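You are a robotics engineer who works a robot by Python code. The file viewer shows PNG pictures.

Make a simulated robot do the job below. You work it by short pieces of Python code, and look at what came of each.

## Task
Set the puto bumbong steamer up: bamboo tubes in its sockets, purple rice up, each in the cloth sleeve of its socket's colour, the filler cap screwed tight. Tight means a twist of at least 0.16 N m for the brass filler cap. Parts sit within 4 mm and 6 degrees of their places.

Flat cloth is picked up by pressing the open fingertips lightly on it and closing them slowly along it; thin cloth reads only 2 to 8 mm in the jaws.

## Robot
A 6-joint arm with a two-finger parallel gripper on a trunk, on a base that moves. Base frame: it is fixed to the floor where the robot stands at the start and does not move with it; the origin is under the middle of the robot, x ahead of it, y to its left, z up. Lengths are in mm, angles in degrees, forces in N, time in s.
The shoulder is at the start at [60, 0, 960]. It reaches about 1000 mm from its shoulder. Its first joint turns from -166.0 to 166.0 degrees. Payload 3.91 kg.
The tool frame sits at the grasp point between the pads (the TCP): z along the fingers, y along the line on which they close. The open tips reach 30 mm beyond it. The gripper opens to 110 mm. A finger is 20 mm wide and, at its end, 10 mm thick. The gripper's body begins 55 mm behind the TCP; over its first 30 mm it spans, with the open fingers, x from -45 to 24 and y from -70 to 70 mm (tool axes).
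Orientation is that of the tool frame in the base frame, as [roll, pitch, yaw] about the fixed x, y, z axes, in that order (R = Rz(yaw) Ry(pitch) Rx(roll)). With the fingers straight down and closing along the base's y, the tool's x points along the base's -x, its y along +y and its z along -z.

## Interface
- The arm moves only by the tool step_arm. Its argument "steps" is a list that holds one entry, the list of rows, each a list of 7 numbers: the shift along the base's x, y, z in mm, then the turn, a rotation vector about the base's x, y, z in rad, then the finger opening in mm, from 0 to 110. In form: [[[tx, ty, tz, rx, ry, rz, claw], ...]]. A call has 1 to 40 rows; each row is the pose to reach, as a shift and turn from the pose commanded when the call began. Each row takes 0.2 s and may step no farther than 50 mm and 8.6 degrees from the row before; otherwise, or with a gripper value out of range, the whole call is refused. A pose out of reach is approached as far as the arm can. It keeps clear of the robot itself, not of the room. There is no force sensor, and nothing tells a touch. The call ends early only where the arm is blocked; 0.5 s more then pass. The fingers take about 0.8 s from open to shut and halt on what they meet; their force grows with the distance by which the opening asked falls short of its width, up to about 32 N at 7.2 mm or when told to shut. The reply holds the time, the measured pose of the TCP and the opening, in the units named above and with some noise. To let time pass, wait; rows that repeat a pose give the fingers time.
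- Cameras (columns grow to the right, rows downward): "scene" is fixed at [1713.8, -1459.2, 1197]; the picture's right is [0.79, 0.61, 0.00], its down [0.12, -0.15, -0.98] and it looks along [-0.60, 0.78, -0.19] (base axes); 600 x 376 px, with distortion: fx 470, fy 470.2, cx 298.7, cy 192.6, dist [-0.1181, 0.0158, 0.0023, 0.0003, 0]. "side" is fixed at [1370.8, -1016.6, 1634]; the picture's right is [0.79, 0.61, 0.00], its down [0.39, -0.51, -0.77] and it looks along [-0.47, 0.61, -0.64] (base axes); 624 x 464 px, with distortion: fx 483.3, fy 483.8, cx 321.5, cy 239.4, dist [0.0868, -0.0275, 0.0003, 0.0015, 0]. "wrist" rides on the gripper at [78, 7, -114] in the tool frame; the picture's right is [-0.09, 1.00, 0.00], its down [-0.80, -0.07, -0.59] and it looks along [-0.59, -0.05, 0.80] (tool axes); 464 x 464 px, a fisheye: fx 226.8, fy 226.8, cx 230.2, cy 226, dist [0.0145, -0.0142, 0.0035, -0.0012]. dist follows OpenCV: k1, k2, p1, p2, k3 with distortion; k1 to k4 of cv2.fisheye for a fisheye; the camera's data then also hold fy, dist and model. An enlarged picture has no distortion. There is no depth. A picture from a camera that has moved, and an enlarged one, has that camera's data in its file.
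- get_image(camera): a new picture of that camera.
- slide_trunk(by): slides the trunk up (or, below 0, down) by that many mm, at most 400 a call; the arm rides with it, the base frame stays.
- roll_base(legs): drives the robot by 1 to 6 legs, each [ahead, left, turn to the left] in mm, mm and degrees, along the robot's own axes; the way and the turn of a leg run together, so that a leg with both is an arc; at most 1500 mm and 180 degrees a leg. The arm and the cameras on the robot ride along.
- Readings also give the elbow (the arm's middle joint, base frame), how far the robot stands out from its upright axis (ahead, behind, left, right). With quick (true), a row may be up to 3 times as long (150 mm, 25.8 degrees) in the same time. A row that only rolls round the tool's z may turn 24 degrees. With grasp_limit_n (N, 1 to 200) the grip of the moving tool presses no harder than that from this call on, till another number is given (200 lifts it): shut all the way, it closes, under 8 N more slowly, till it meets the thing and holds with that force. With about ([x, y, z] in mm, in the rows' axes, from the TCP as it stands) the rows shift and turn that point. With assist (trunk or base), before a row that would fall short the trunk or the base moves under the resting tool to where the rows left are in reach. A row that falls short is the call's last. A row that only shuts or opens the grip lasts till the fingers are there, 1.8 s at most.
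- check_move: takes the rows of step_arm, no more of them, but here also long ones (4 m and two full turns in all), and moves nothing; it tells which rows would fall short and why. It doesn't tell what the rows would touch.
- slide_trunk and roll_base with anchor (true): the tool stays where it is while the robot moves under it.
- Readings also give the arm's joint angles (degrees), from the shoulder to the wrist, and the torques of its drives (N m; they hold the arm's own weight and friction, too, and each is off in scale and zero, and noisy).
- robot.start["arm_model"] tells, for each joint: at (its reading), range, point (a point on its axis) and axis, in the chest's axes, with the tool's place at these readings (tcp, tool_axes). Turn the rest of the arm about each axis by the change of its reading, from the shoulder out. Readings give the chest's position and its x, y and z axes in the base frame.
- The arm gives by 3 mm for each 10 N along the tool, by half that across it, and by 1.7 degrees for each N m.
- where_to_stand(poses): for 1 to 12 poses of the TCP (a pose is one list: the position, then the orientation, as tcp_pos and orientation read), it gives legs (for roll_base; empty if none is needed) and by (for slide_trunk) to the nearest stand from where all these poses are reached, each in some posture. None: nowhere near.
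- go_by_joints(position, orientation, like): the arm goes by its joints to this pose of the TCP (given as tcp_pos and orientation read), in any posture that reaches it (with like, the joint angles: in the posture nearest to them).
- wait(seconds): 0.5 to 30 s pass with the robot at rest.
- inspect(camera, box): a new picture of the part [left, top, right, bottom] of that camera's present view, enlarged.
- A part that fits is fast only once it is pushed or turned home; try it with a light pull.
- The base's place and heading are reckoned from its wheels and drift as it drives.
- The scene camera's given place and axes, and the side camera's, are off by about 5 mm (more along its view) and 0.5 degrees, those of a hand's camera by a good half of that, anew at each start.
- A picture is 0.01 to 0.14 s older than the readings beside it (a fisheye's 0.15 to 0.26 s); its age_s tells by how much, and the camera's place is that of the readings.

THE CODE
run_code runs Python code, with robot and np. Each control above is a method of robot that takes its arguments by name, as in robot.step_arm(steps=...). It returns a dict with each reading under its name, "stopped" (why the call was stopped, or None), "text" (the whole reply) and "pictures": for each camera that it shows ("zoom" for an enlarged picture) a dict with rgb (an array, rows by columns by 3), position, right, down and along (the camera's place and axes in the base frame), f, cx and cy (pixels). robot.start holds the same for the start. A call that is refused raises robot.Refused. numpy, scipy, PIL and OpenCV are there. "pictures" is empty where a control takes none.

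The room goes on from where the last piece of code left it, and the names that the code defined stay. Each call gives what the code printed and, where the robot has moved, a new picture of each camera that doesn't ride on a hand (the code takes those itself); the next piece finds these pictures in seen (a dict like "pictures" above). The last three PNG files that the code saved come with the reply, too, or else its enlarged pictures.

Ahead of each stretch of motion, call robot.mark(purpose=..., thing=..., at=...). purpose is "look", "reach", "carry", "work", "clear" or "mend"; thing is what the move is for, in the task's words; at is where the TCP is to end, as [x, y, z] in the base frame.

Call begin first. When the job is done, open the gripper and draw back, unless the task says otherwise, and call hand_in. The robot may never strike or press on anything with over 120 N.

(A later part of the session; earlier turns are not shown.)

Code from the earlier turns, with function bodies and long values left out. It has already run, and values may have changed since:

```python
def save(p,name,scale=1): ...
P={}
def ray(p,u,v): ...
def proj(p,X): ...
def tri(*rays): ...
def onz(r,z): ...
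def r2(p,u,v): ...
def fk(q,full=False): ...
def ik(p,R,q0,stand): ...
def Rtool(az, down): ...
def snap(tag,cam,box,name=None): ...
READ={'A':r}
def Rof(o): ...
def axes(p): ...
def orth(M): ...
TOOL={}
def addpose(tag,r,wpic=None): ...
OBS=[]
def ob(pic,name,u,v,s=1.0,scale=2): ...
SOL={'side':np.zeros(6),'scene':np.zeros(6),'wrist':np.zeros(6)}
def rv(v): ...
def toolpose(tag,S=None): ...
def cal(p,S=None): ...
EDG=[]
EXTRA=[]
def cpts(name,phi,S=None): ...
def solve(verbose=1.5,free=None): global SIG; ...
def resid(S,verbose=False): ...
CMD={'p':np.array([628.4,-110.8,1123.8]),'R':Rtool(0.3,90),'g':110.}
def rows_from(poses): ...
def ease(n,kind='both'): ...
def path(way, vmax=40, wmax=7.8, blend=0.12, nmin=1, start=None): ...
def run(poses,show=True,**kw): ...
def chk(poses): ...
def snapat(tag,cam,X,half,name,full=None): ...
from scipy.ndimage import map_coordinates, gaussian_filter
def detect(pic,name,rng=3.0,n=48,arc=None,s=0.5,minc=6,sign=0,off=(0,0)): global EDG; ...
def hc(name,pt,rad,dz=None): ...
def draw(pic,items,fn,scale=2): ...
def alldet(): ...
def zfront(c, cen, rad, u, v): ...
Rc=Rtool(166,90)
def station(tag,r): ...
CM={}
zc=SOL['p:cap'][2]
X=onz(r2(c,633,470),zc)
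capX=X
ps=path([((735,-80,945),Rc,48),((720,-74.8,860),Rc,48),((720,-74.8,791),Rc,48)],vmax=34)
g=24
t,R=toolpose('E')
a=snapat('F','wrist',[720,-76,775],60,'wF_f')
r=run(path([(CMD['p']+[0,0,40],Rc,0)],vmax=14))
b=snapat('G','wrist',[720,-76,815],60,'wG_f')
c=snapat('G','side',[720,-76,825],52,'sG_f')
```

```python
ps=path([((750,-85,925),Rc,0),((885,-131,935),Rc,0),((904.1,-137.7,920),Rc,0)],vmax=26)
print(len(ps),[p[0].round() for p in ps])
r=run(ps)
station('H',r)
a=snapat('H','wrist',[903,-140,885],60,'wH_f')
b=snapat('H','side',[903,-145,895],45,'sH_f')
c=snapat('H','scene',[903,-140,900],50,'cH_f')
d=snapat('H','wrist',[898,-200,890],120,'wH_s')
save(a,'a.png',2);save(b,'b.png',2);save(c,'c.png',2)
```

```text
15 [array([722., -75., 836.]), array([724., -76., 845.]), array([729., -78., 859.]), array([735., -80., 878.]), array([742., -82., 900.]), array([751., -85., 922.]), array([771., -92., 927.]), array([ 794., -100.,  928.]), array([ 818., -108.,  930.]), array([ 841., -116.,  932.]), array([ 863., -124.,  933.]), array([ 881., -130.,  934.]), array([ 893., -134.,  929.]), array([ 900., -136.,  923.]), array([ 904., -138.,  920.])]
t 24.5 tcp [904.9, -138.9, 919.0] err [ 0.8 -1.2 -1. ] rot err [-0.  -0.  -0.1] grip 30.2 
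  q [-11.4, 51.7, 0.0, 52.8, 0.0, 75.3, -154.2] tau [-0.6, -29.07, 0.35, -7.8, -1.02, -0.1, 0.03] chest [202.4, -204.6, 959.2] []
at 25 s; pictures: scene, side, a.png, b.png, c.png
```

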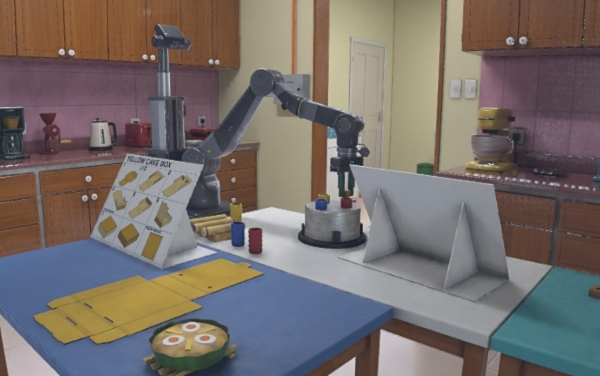

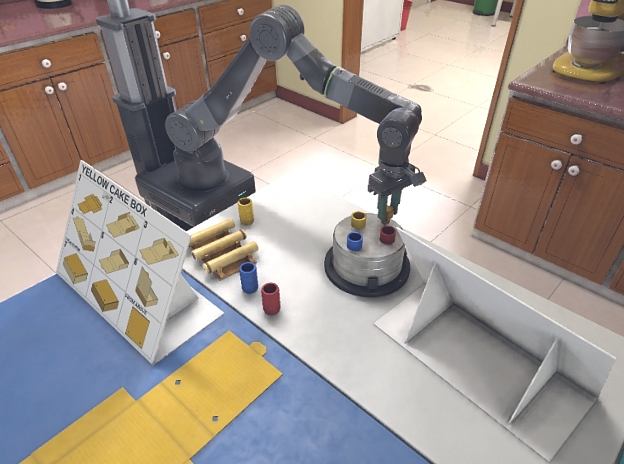

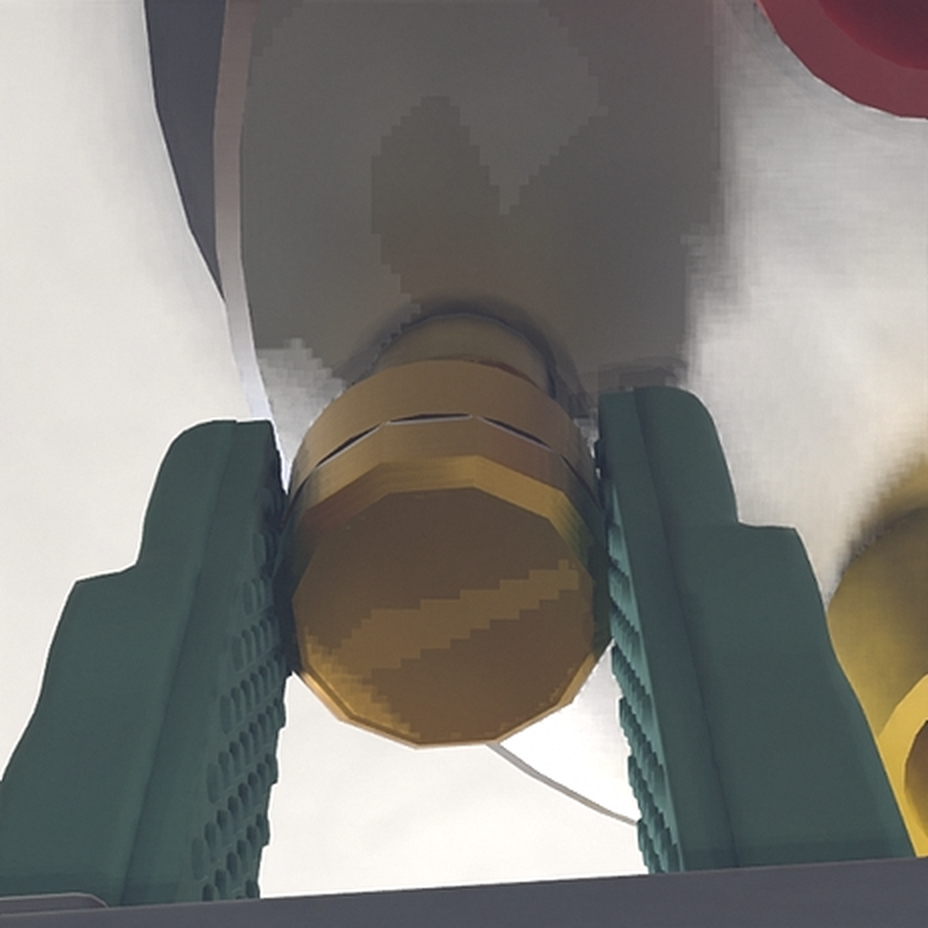

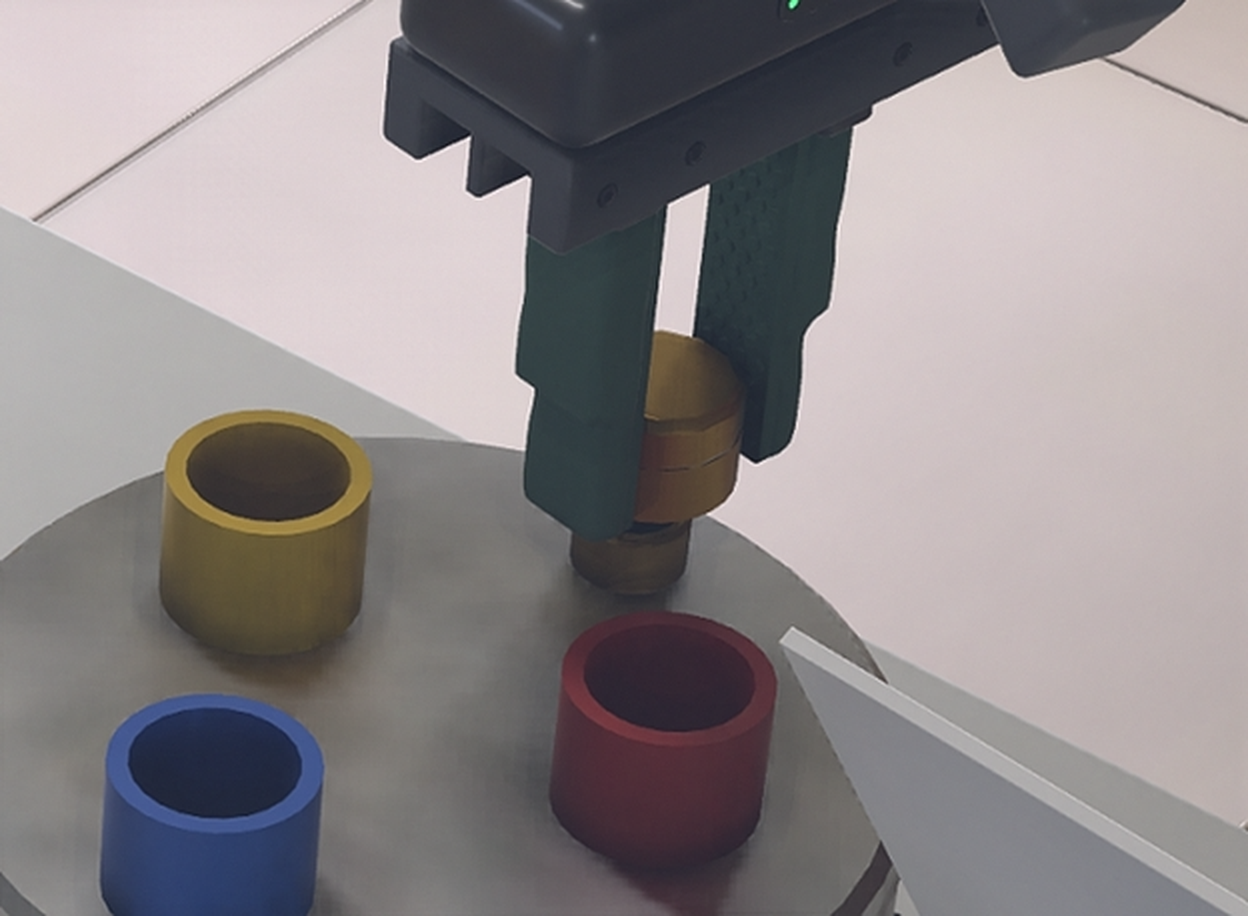

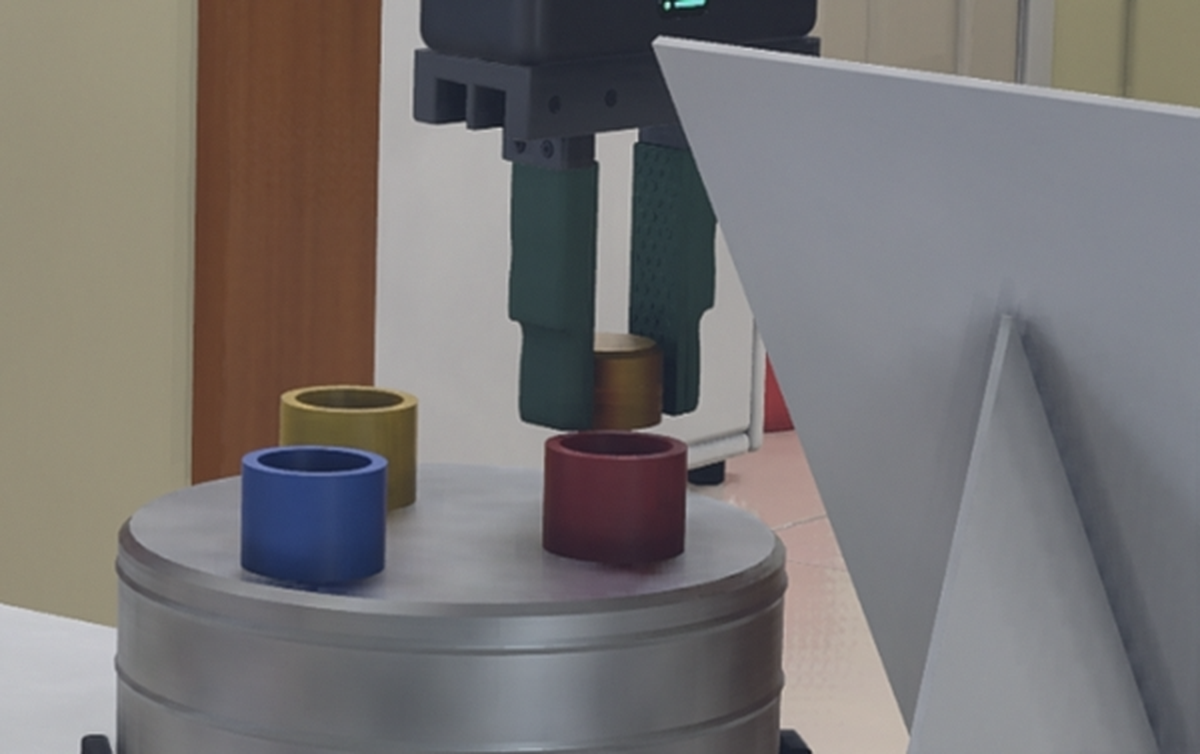

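```python
g=15.1
ob('sH_f',(10,-g,30),756,462);ob('sH_f',(10,g,30),632,529,1.5)
ob('cH_f',(10,g,30),593,428,1.2);ob('cH_f',(10,-g,30),676,415,1.5)
ob('wH_f',(10,-g,30),272,421);ob('wH_f',(10,g,30),600,394)
ob('sG_f',(10,-g,30),698,543);ob('sG_f',(10,g,30),596,592,1.5)
solve(3)
print(toolpose('H')[0],toolpose('H')[0]-CMD['p'])
for rng in (8,4,2.5):
    for k in 'BYR': print(detect('wH_s','si'+k,rng=rng if rng<8 else 4),detect('wH_s','so'+k,rng=rng if rng<8 else 4),end=' ')
    solve(3)
print(toolpose('H')[0],toolpose('H')[0]-CMD['p'],SOL['p:neck'],toolpose('D')[0]-CM['D']['p'])
t,R=toolpose('H')
ph=np.linspace(0,2*np.pi,40)
def ring(c,r,R=np.eye(3)): return np.array(c)+r*(np.outer(np.cos(ph),R[:,0])+np.outer(np.sin(ph),R[:,1]))
capb=ring(t+R@[0.5,0,32],15.5,R); nb=ring(SOL['p:neck']-[0,0,12.5],11.3)
draw('wH_s',['siB','siY','siR','soB','soY','soR',capb,nb],'a.png');draw('sH_f',['siB','siY','siR',capb,nb],'b.png');draw('wH_f',[capb,nb],'c.png')
```

```text
c_tubes liR 41 rms 0.88
wA_t liY 48 rms 0.51
wD_s soR 46 rms 0.51
sD_f ni 47 rms 0.70
s_neck ni 44 rms 1.77
cost 73.8
[ 905.58 -137.83  919.49] [ 1.48 -0.13 -0.51]
41 35 44 35 46 45 s_steam soB 47 rms 0.54
s_steam soR 47 rms 0.53
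c_tubes liR 41 rms 0.87
wA_t liY 48 rms 0.51
wD_s soB 47 rms 0.56
wD_s soY 46 rms 0.62
wD_s soR 46 rms 0.68
sD_f ni 47 rms 0.71
s_neck ni 44 rms 1.75
wH_s siB 41 rms 1.62
wH_s soB 35 rms 1.99
wH_s siY 44 rms 1.73
wH_s soY 35 rms 2.12
wH_s siR 46 rms 2.12
wH_s soR 45 rms 2.25
cost 251.2
47 46 48 35 44 45 sH_f (10, 15.1, 30) [-2.66 -3.38]
s_steam soB 47 rms 0.53
s_steam soR 47 rms 0.53
c_tubes liR 41 rms 0.87
wA_t liY 48 rms 0.51
wD_s soB 47 rms 0.56
wD_s soY 46 rms 0.62
wD_s soR 46 rms 0.65
sD_f ni 47 rms 0.71
s_neck ni 44 rms 1.75
wH_s siB 47 rms 1.83
wH_s soB 46 rms 2.00
wH_s siY 48 rms 1.60
wH_s soY 35 rms 2.14
wH_s siR 44 rms 2.06
wH_s soR 45 rms 2.11
cost 251.7
44 38 44 32 38 44 sH_f (10, -15.1, 30) [-3.24 -2.17]
sH_f (10, 15.1, 30) [-4.43 -3.74]
cH_f (10, 15.1, 30) [-3.22 -0.53]
c_tubes liR 41 rms 0.88
wA_t liY 48 rms 0.52
wD_s soY 46 rms 0.54
wD_s soR 46 rms 0.54
sD_f ni 47 rms 0.71
s_neck ni 44 rms 1.74
wH_s siB 44 rms 1.54
wH_s soB 38 rms 1.40
wH_s siY 44 rms 1.08
wH_s soY 32 rms 1.81
wH_s soR 44 rms 0.55
cost 159.1
[ 904.94 -138.22  920.16] [ 0.84 -0.52  0.16] [ 903.2  -139.38  880.5 ] [-1.59 -1.5   2.27]
at 25 s; pictures: a.png, b.png, c.png
```

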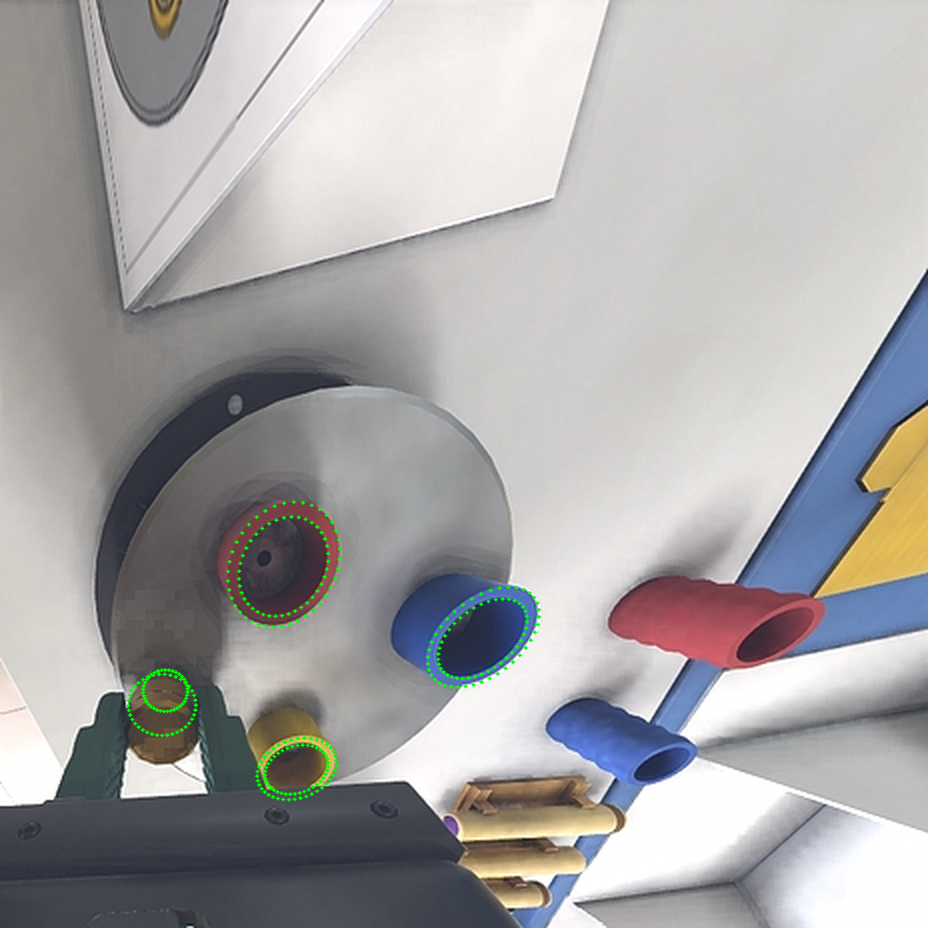

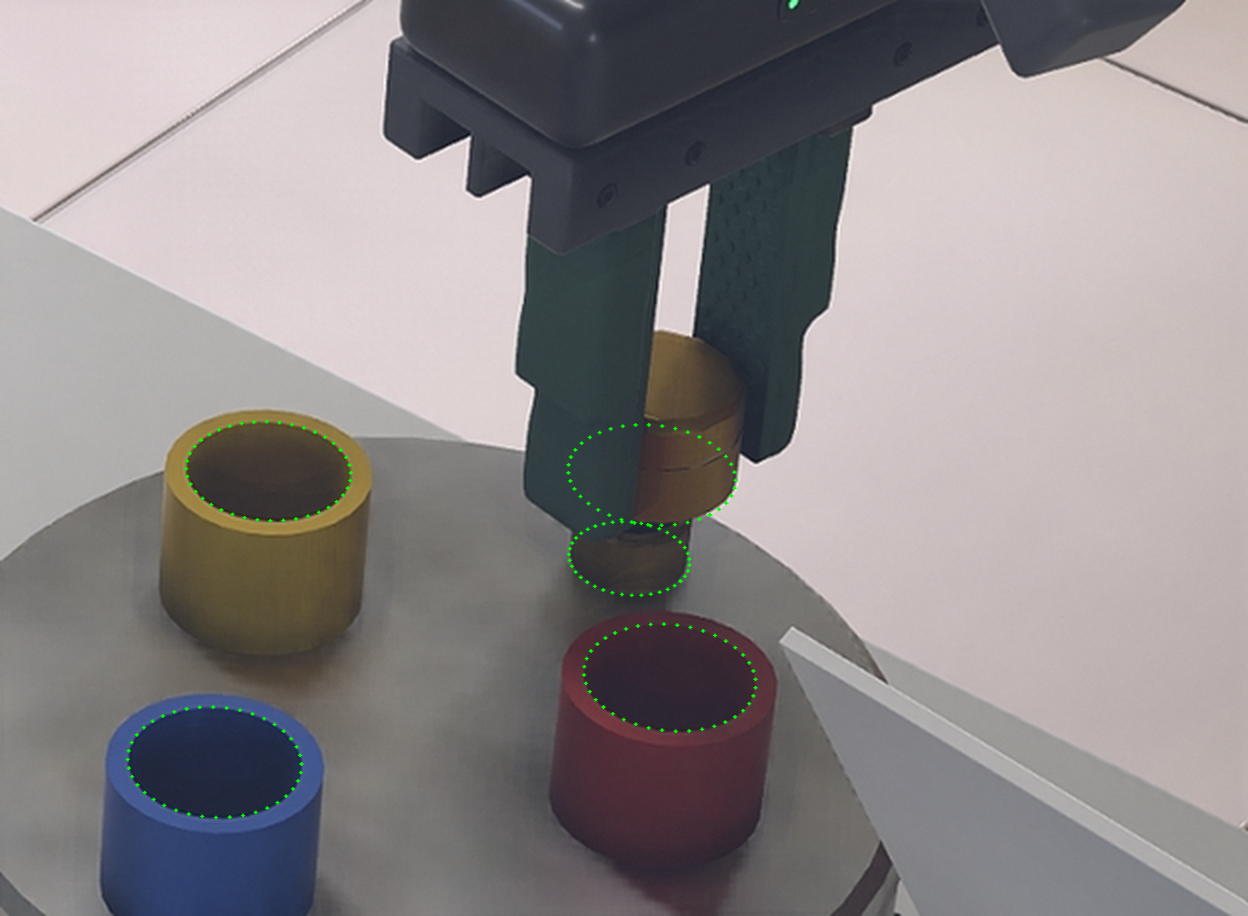

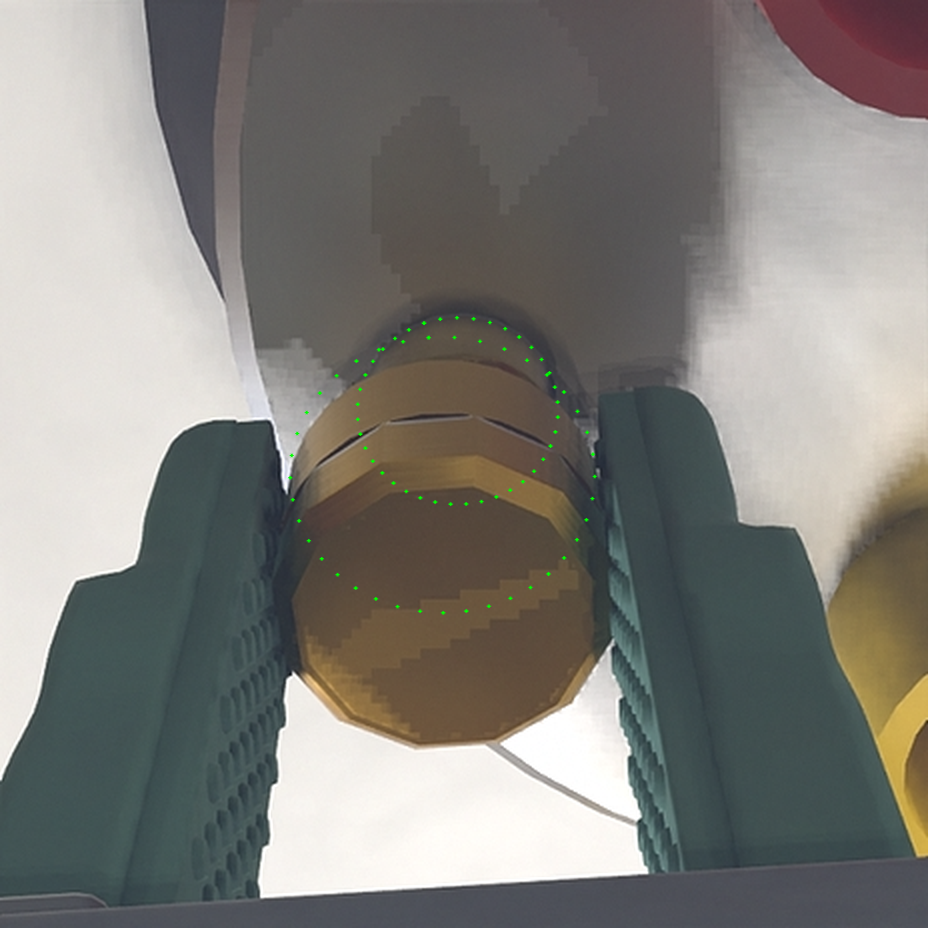

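```python
EDG[:]=[e for e in EDG if e[0] not in('wH_s','s_neck')]
solve(3)
t,R=toolpose('H');print(t,t-CMD['p'],SOL['p:neck'])
Xc,e=tri(r2(cal('wH_f'),445,617),r2(cal('cH_f'),621,342),r2(cal('sH_f'),668,376));print('cap top',Xc,e,R.T@(Xc-t))
a=snapat('H','wrist',SOL['p:sockR'],50,'wH_R');b=snapat('H','wrist',SOL['p:sockB'],42,'wH_B');c=snapat('H','wrist',SOL['p:sockY'],42,'wH_Y')
for _ in range(2):
    for k in 'BYR': print(detect('wH_'+k,'si'+k,rng=5,s=1),detect('wH_'+k,'so'+k,rng=5,s=1),end=' ')
    solve(3)
t,R=toolpose('H');print(t,t-CMD['p'],SOL['p:neck'])
Xc,e=tri(r2(cal('wH_f'),445,617),r2(cal('cH_f'),621,342),r2(cal('sH_f'),668,376));print('cap top',Xc,e,R.T@(Xc-t))
pl=snap('H','wrist',[170,0,330,60],'wH_pl')
draw('wH_R',['siR','soR'],'a.png');save(pl,'b.png',2);draw('wH_f',[ring(Xc,14,R),ring(Xc-[0,0,22],15.2,R),ring(SOL['p:neck']-[0,0,12.5],11.3)],'c.png')
```

```text
c_tubes liR 41 rms 0.88
wA_t liY 48 rms 0.51
wD_s soR 46 rms 0.50
sD_f ni 47 rms 0.73
cost 70.0
[ 905.57 -137.82  919.5 ] [ 1.47 -0.12 -0.5 ] [ 902.45 -139.49  880.57]
cap top [ 906.2  -137.49  911.27] [1.4, 2.0, 0.8] [ 0.53 -0.46  8.23]
25 18 11 13 21 19 c_tubes liR 41 rms 0.87
wA_t liY 48 rms 0.51
wD_s soY 46 rms 0.53
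wD_s soR 46 rms 0.52
sD_f ni 47 rms 0.74
wH_B siB 25 rms 2.45
wH_B soB 18 rms 2.62
wH_Y siY 11 rms 2.57
wH_Y soY 13 rms 2.67
wH_R siR 21 rms 3.07
wH_R soR 19 rms 2.94
cost 147.1
26 17 10 13 22 17 c_tubes liR 41 rms 0.87
wA_t liY 48 rms 0.51
wD_s soY 46 rms 0.53
wD_s soR 46 rms 0.55
sD_f ni 47 rms 0.74
wH_B siB 26 rms 2.53
wH_B soB 17 rms 2.13
wH_Y siY 10 rms 3.00
wH_Y soY 13 rms 2.36
wH_R siR 22 rms 2.71
wH_R soR 17 rms 2.50
cost 138.8
[ 905.7  -137.67  919.46] [ 1.6   0.03 -0.54] [ 902.33 -139.53  880.75]
cap top [ 906.17 -137.41  911.33] [1.2, 1.9, 0.9] [ 0.4  -0.36  8.13]
at 25 s; pictures: a.png, b.png, c.png
```

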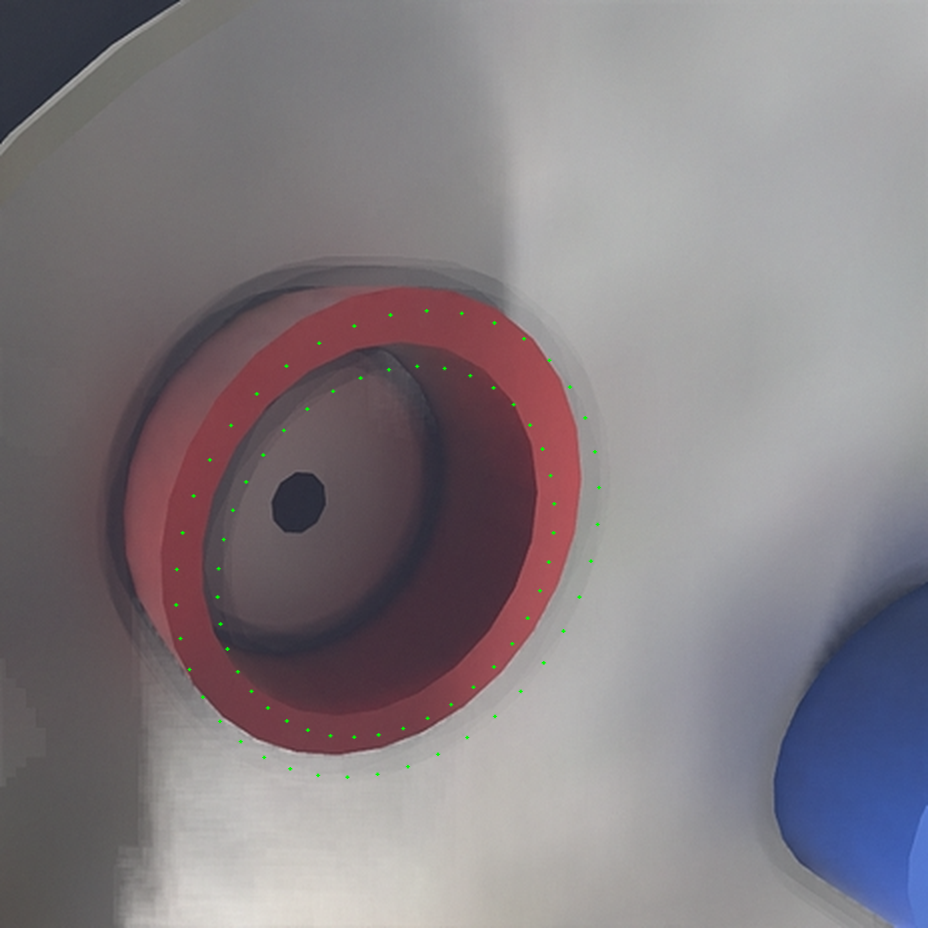

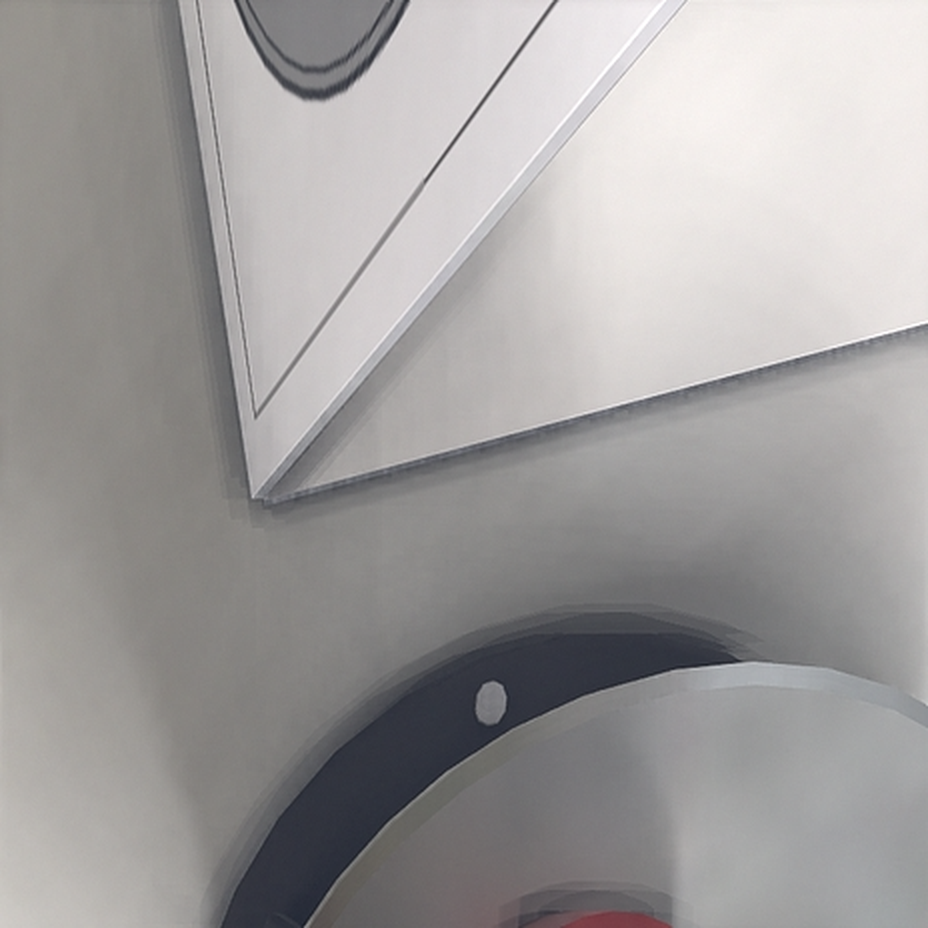

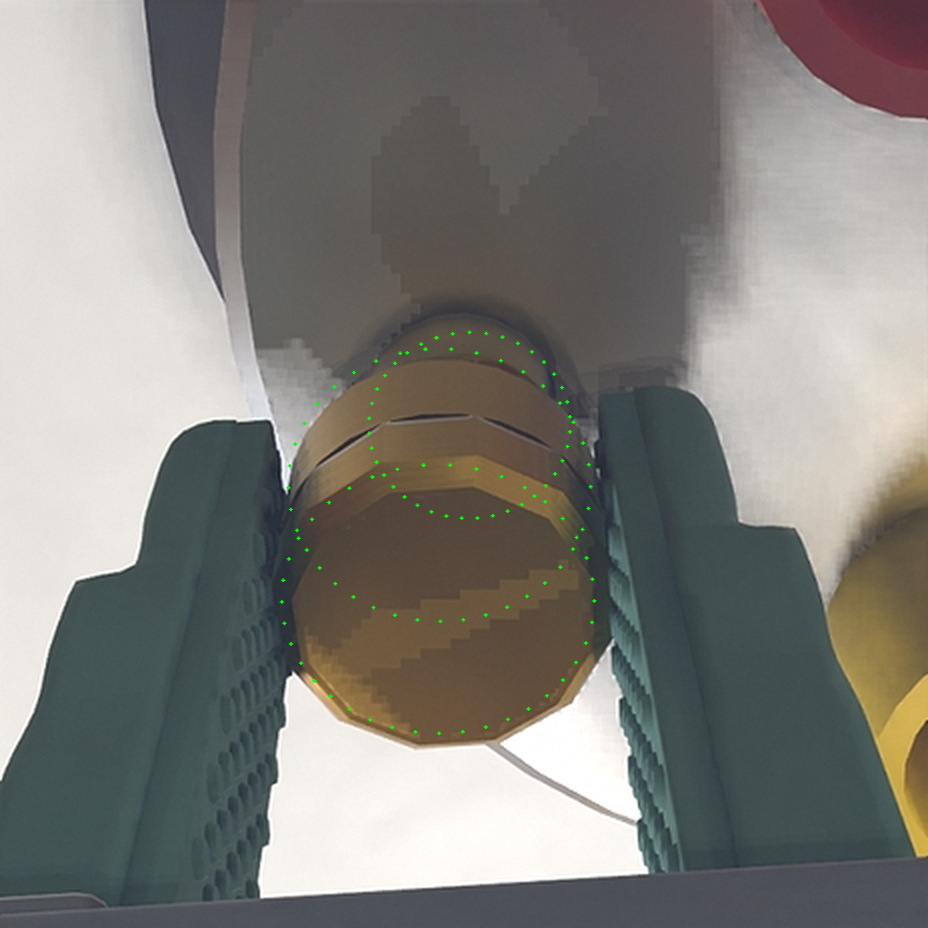

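```python
EDG[:]=[e for e in EDG if not e[0].startswith('wH_')]
a=snapat('H','wrist',[903,-140,885],60,'wH_f2')
print(a['position'],P['wH_f']['position'],a['age_s'],P['wH_f']['age_s'],a['cx'],P['wH_f']['cx'],a['cy'],P['wH_f']['cy'],P['cH_f']['age_s'],P['sH_f']['age_s'])
def autodetect(pic,names,search=14,rng=3,s=0.7,**kw):
    # find the common image shift that best lays the rings on edges, then detect
    c=cal(pic); im=gaussian_filter(c['rgb'].astype(float),(1,1,0))
    gy=np.gradient(im,axis=0);gx=np.gradient(im,axis=1)
    phi=np.linspace(0,2*np.pi,60,endpoint=False);U=[];Nn=[]
    for nm in names:
        uv=proj(c,cpts(nm,phi));t=proj(c,cpts(nm,phi+.01))-proj(c,cpts(nm,phi-.01));t/=np.linalg.norm(t,axis=1)[:,None]
        U.append(uv);Nn.append(np.stack([t[:,1],-t[:,0]],1))
    U=np.concatenate(U);Nn=np.concatenate(Nn);best=(-1,)
    for du in range(-search,search+1):
        for dv in range(-search,search+1):
            q=np.round(U+[du,dv]).astype(int);q[:,0]=q[:,0].clip(0,im.shape[1]-1);q[:,1]=q[:,1].clip(0,im.shape[0]-1)
            m=np.linalg.norm(gx[q[:,1],q[:,0]]*Nn[:,:1]+gy[q[:,1],q[:,0]]*Nn[:,1:],axis=1)
            sc_=np.sqrt(m).sum()
            if sc_>best[0]: best=(sc_,du,dv)
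    return best[1:],[detect(pic,nm,rng=rng,s=s,off=np.array(best[1:],float),**kw) for nm in names]
TOOL['Hw']=[(TOOL['H'][0][0],TOOL['H'][0][1],4,0.3)];SOL['t:Hw']=np.zeros(6)
TOOL['D']=[(TOOL['D'][0][0],TOOL['D'][0][1],3,0.25)]
for k in 'BYR': P['wH_'+k]['tag']='Hw'
solve(3)
for _ in range(2):
    for k in 'BYR': print(autodetect('wH_'+k,['si'+k,'so'+k],search=18),end=' ')
    solve(3)
for k in ['H','Hw','D']: print(k,toolpose(k)[0],SOL['t:'+k],SIG['t:'+k])
for k in ['p:neck','r_n','p:sockB','p:sockY','p:sockR','wrist']: print(k,SOL[k],SIG[k])
save(P['wH_f'],'a.png',2);save(a,'b.png',2);draw('wH_R',['siR','soR'],'c.png')
```

```text
[ 978.9 -162.4 1034.3] [ 978.9 -162.4 1034.3] 0.253 0.253 212.3 220.6 378.2 377.7 0.105 0.064
c_tubes liR 41 rms 0.87
wA_t liY 48 rms 0.50
sD_f ni 47 rms 0.75
cost 59.2
((-1, -12), [48, 47]) ((0, -18), [39, 27]) ((-1, -15), [48, 48]) c_tubes liR 41 rms 0.87
wA_t liY 48 rms 0.50
wD_s soR 46 rms 0.51
sD_f ni 47 rms 0.76
wH_Y siY 39 rms 0.57
cost 63.3
((0, 0), [48, 47]) ((0, 0), [39, 29]) ((0, 0), [48, 48]) c_tubes liR 41 rms 0.87
wA_t liY 48 rms 0.50
wD_s soR 46 rms 0.50
sD_f ni 47 rms 0.76
cost 63.0
H [ 905.06 -138.07  919.61] [ 0.16  0.83  0.61  0.06  0.01 -0.01] [0.42 0.6  0.48 0.11 0.11 0.11]
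Hw [ 903.16 -138.08  921.48] [-1.74  0.82  2.48  0.1   0.06 -0.14] [0.57 0.71 0.75 0.18 0.2  0.13]
D [ 896.89 -140.36  947.15] [-3.81  0.04 -0.95  0.06  0.05  0.06] [0.58 0.73 0.81 0.19 0.21 0.13]
p:neck [ 901.58 -139.46  880.54] [0.55 0.77 0.8 ]
r_n [8.4] [0.07]
p:sockB [ 893.28 -265.4   896.1 ] [0.58 0.72 0.74]
p:sockY [ 853.01 -190.48  896.13] [0.53 0.69 0.71]
p:sockR [ 943.02 -196.44  896.16] [0.56 0.76 0.76]
wrist [-2.7  -0.11 -2.07  0.24 -0.11 -0.05] [0.49 0.35 0.72 0.12 0.13 0.1 ]
at 25 s; pictures: a.png, b.png, c.png
```

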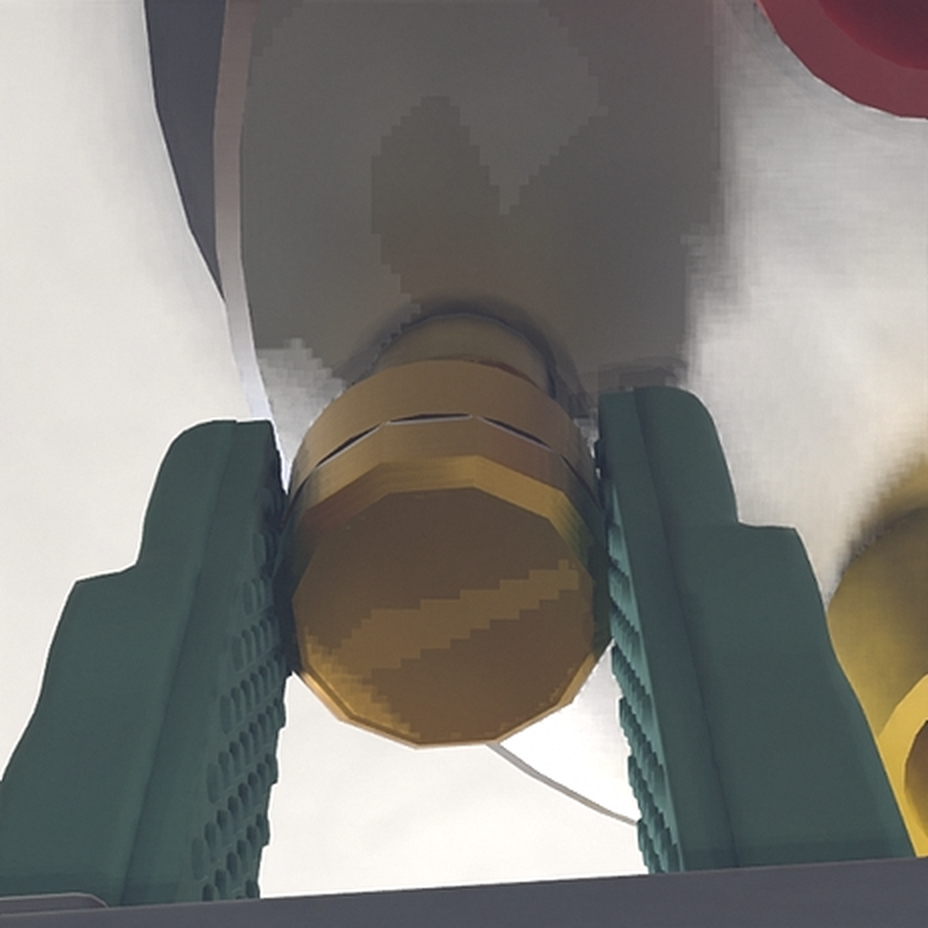

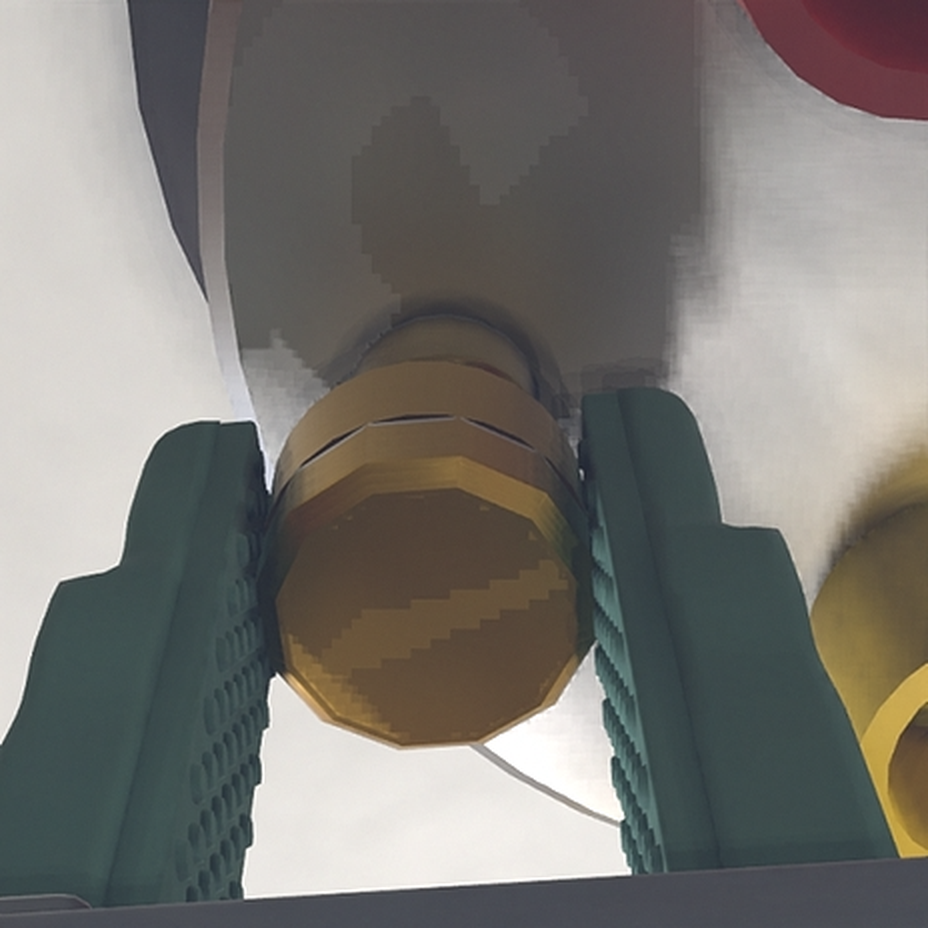

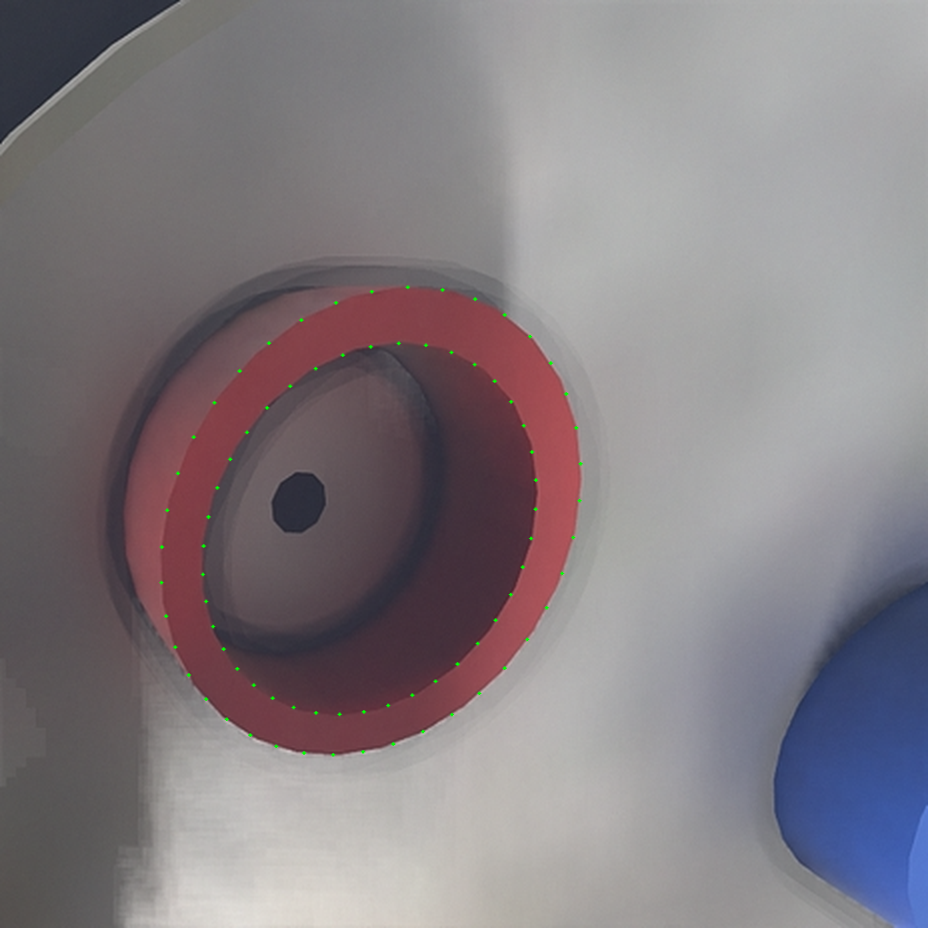

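```python
def lagtag(tag,step,rot=np.zeros(3),pics=()):
    tw=tag+'w'; p,R=TOOL[tag][0][:2]
    TOOL[tw]=[(p,R,30,10)];SOL['t:'+tw]=np.zeros(6);SOL['l:'+tag]=np.array([0.5])
    st=np.r_[step,rot]
    EXTRA.append(lambda S:np.r_[(S['t:'+tw]-(S['t:'+tag]-S['l:'+tag][0]*st))/[.3,.3,.3,.06,.06,.06],(S['l:'+tag][0]-0.52)/0.12])
    for k in pics: P[k]['tag']=tw
e30=ease(30);f=1-e30[-2]
lagtag('B',f*np.array([30.2,54.1,-278.8]),f*np.array([0,0,165.7]),['wB_f'])
lagtag('E',np.array([0,0,-7.]),pics=['wE_f'])
lagtag('H',np.array([4.1,-1.4,-3.2]),pics=['wH_R','wH_B','wH_Y'])
TOOL['D']=[(np.array(READ['D']['tcp_pos'],float),Rof(READ['D']['orientation']),0.7,0.15)]
lagtag('D',np.array([6.3,-2.2,0.3]),pics=['wD_f','wD_s'])
SOL['p:capF']=SOL['p:capE'].copy();ob('wF_f','capF',460,521)
EXTRA.append(lambda S:(S['p:capF']-S['p:capE'])/[0.6,1.5,0.2])
solve(2)
for k in SOL:
    if k[:2] in('l:',) or k in['p:neck','p:sockB','p:sockY','p:sockR','wrist','p:cap','p:capE','p:capF','p:tc','fing']: print(k,SOL[k],SIG[k])
t,R=toolpose('F');print('cap in tool F',R.T@(SOL['p:capF']-t))
t,R=toolpose('H');print('H',t,t-CMD['p'])
o,d=r2(cal('wH_f'),445,617);o=R.T@(o-t);d=R.T@d
for z in(8,9,10): print(o+d*(z-o[2])/d[2])
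ct=o+d*(9.5-o[2])/d[2]
rs=[ring(t+R@ct,13.9,R),ring(t+R@(ct+[0,0,22]),15.2,R)]
draw('wH_f',rs,'a.png');draw('sH_f',rs,'b.png');draw('cH_f',rs,'c.png')
```

```text
c_tubes liR 41 rms 0.87
wA_t liY 48 rms 0.51
wD_s soR 46 rms 0.52
sD_f ni 47 rms 0.74
cost 62.1
wrist [-2.88 -0.17 -1.83  0.24 -0.09 -0.08] [0.41 0.32 0.66 0.1  0.12 0.1 ]
p:sockB [ 893.02 -264.7   895.99] [0.52 0.54 0.68]
p:sockY [ 852.66 -189.79  895.98] [0.45 0.48 0.66]
p:sockR [ 942.69 -195.63  896.  ] [0.48 0.54 0.69]
p:cap [657.73 -56.21 781.47] [0.45 0.45 0.74]
fing [ 9.63  0.89 30.01] [0.1  0.09 0.49]
p:tc [440.91  21.66 759.5 ] [1.93 2.14 1.49]
p:neck [ 901.16 -138.63  880.29] [0.46 0.54 0.73]
p:capE [719.23 -75.34 781.47] [0.54 0.55 0.77]
l:B [0.5] [0.12]
l:E [0.5] [0.1]
l:H [0.53] [0.07]
l:D [0.57] [0.09]
p:capF [719.27 -75.26 781.46] [0.61 0.57 0.8 ]
cap in tool F [-1.9   0.03 10.13]
H [ 905.05 -138.02  919.88] [ 0.95 -0.32 -0.12]
[-0.72  0.2   8.  ]
[-1.33  0.15  9.  ]
[-1.94  0.1  10.  ]
at 25 s; pictures: a.png, b.png, c.png
```

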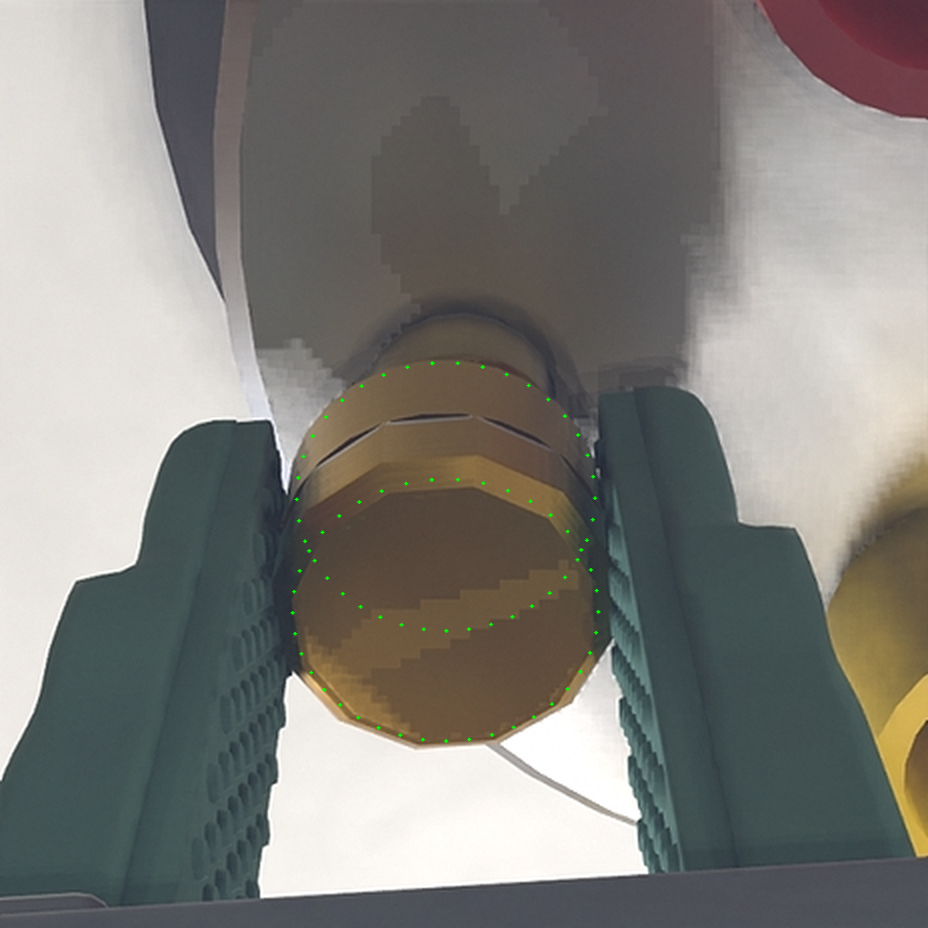

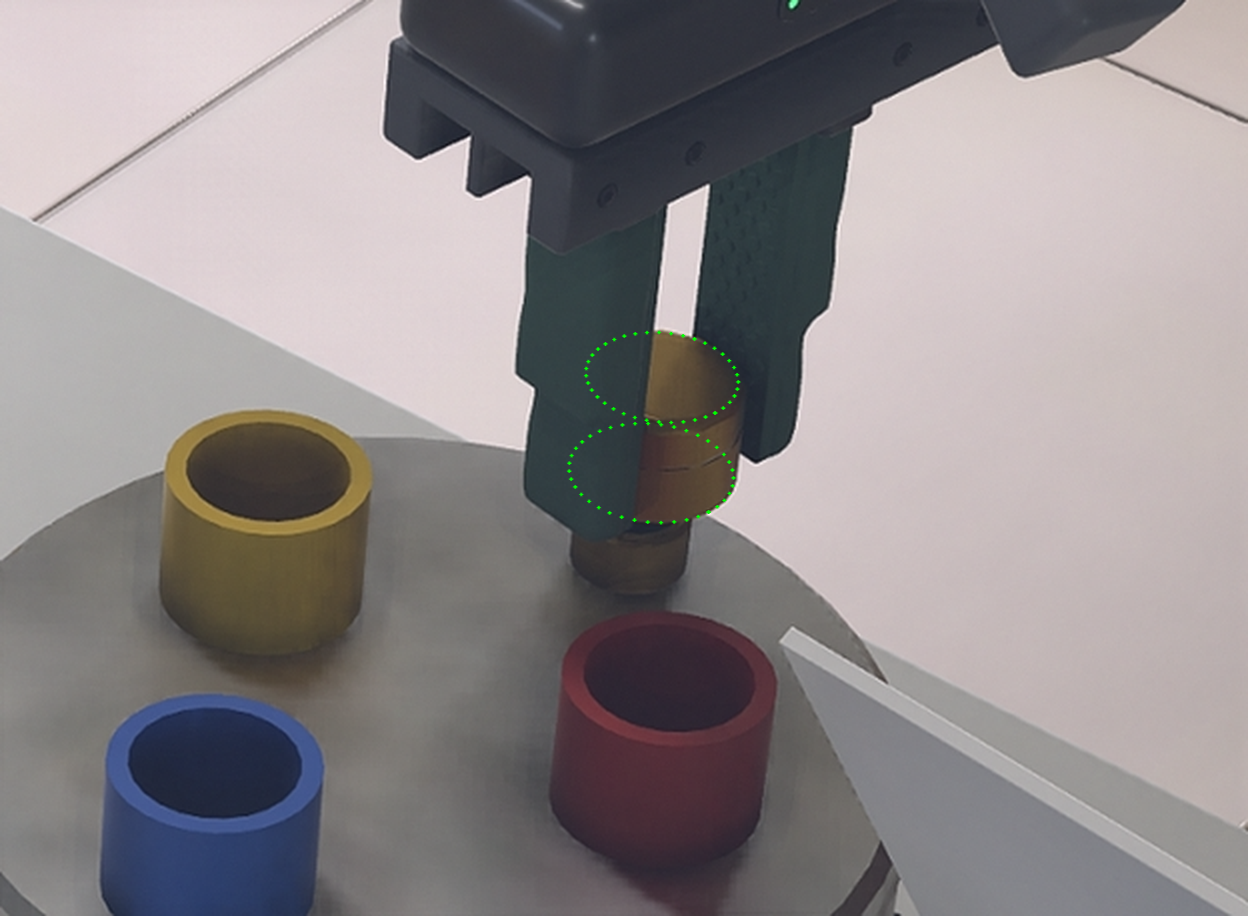

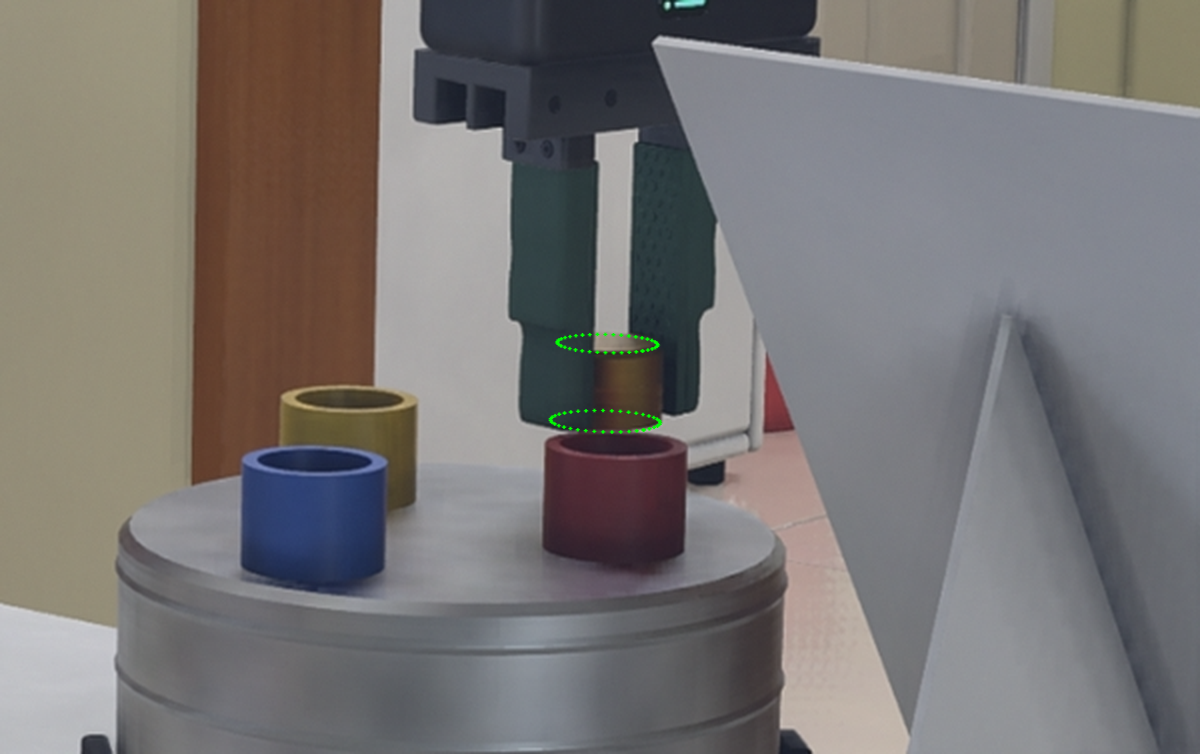

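```python
ct=np.array([-1.5,0.1,9.5])
d=SOL['p:neck']-(t+R@ct); print(d)
p0=CMD['p']+[d[0]-0.1,d[1],0]
ps=[(CMD['p']*0.3+p0*0.7+[0,0,-1.5],Rc,0),(p0+[0,0,-4],Rc,0),(p0+[0,0,-7],Rc,0),(p0+[0,0,-10],Rc,0),(p0+[0,0,-13],Rc,0),(p0+[0,0,-15.5],Rc,0),(p0+[0,0,-17],Rc,0),(p0+[0,0,-17.5],Rc,0)]
r=run(ps)
station('I',r)
a=snapat('I','wrist',[901,-139,885],60,'wI_f')
b=snapat('I','side',[901,-145,890],45,'sI_f')
c=snapat('I','scene',[901,-140,900],50,'cI_f')
save(a,'a.png',2);save(b,'b.png',2);save(c,'c.png',2)
```

```text
[ -2.41  -0.9  -30.09]
t 26.2 tcp [903.5, -139.5, 903.3] err [ 1.91 -0.9   0.8 ] rot err [-0.15 -0.17 -0.3 ] grip 30.4 
  q [-11.3, 52.3, 0.0, 54.5, -0.1, 73.0, -154.2] tau [-1.13, -26.31, 0.34, -6.15, -0.47, 0.76, 0.02] chest [202.5, -204.6, 959.0] []
at 26 s; pictures: scene, side, a.png, b.png, c.png
```

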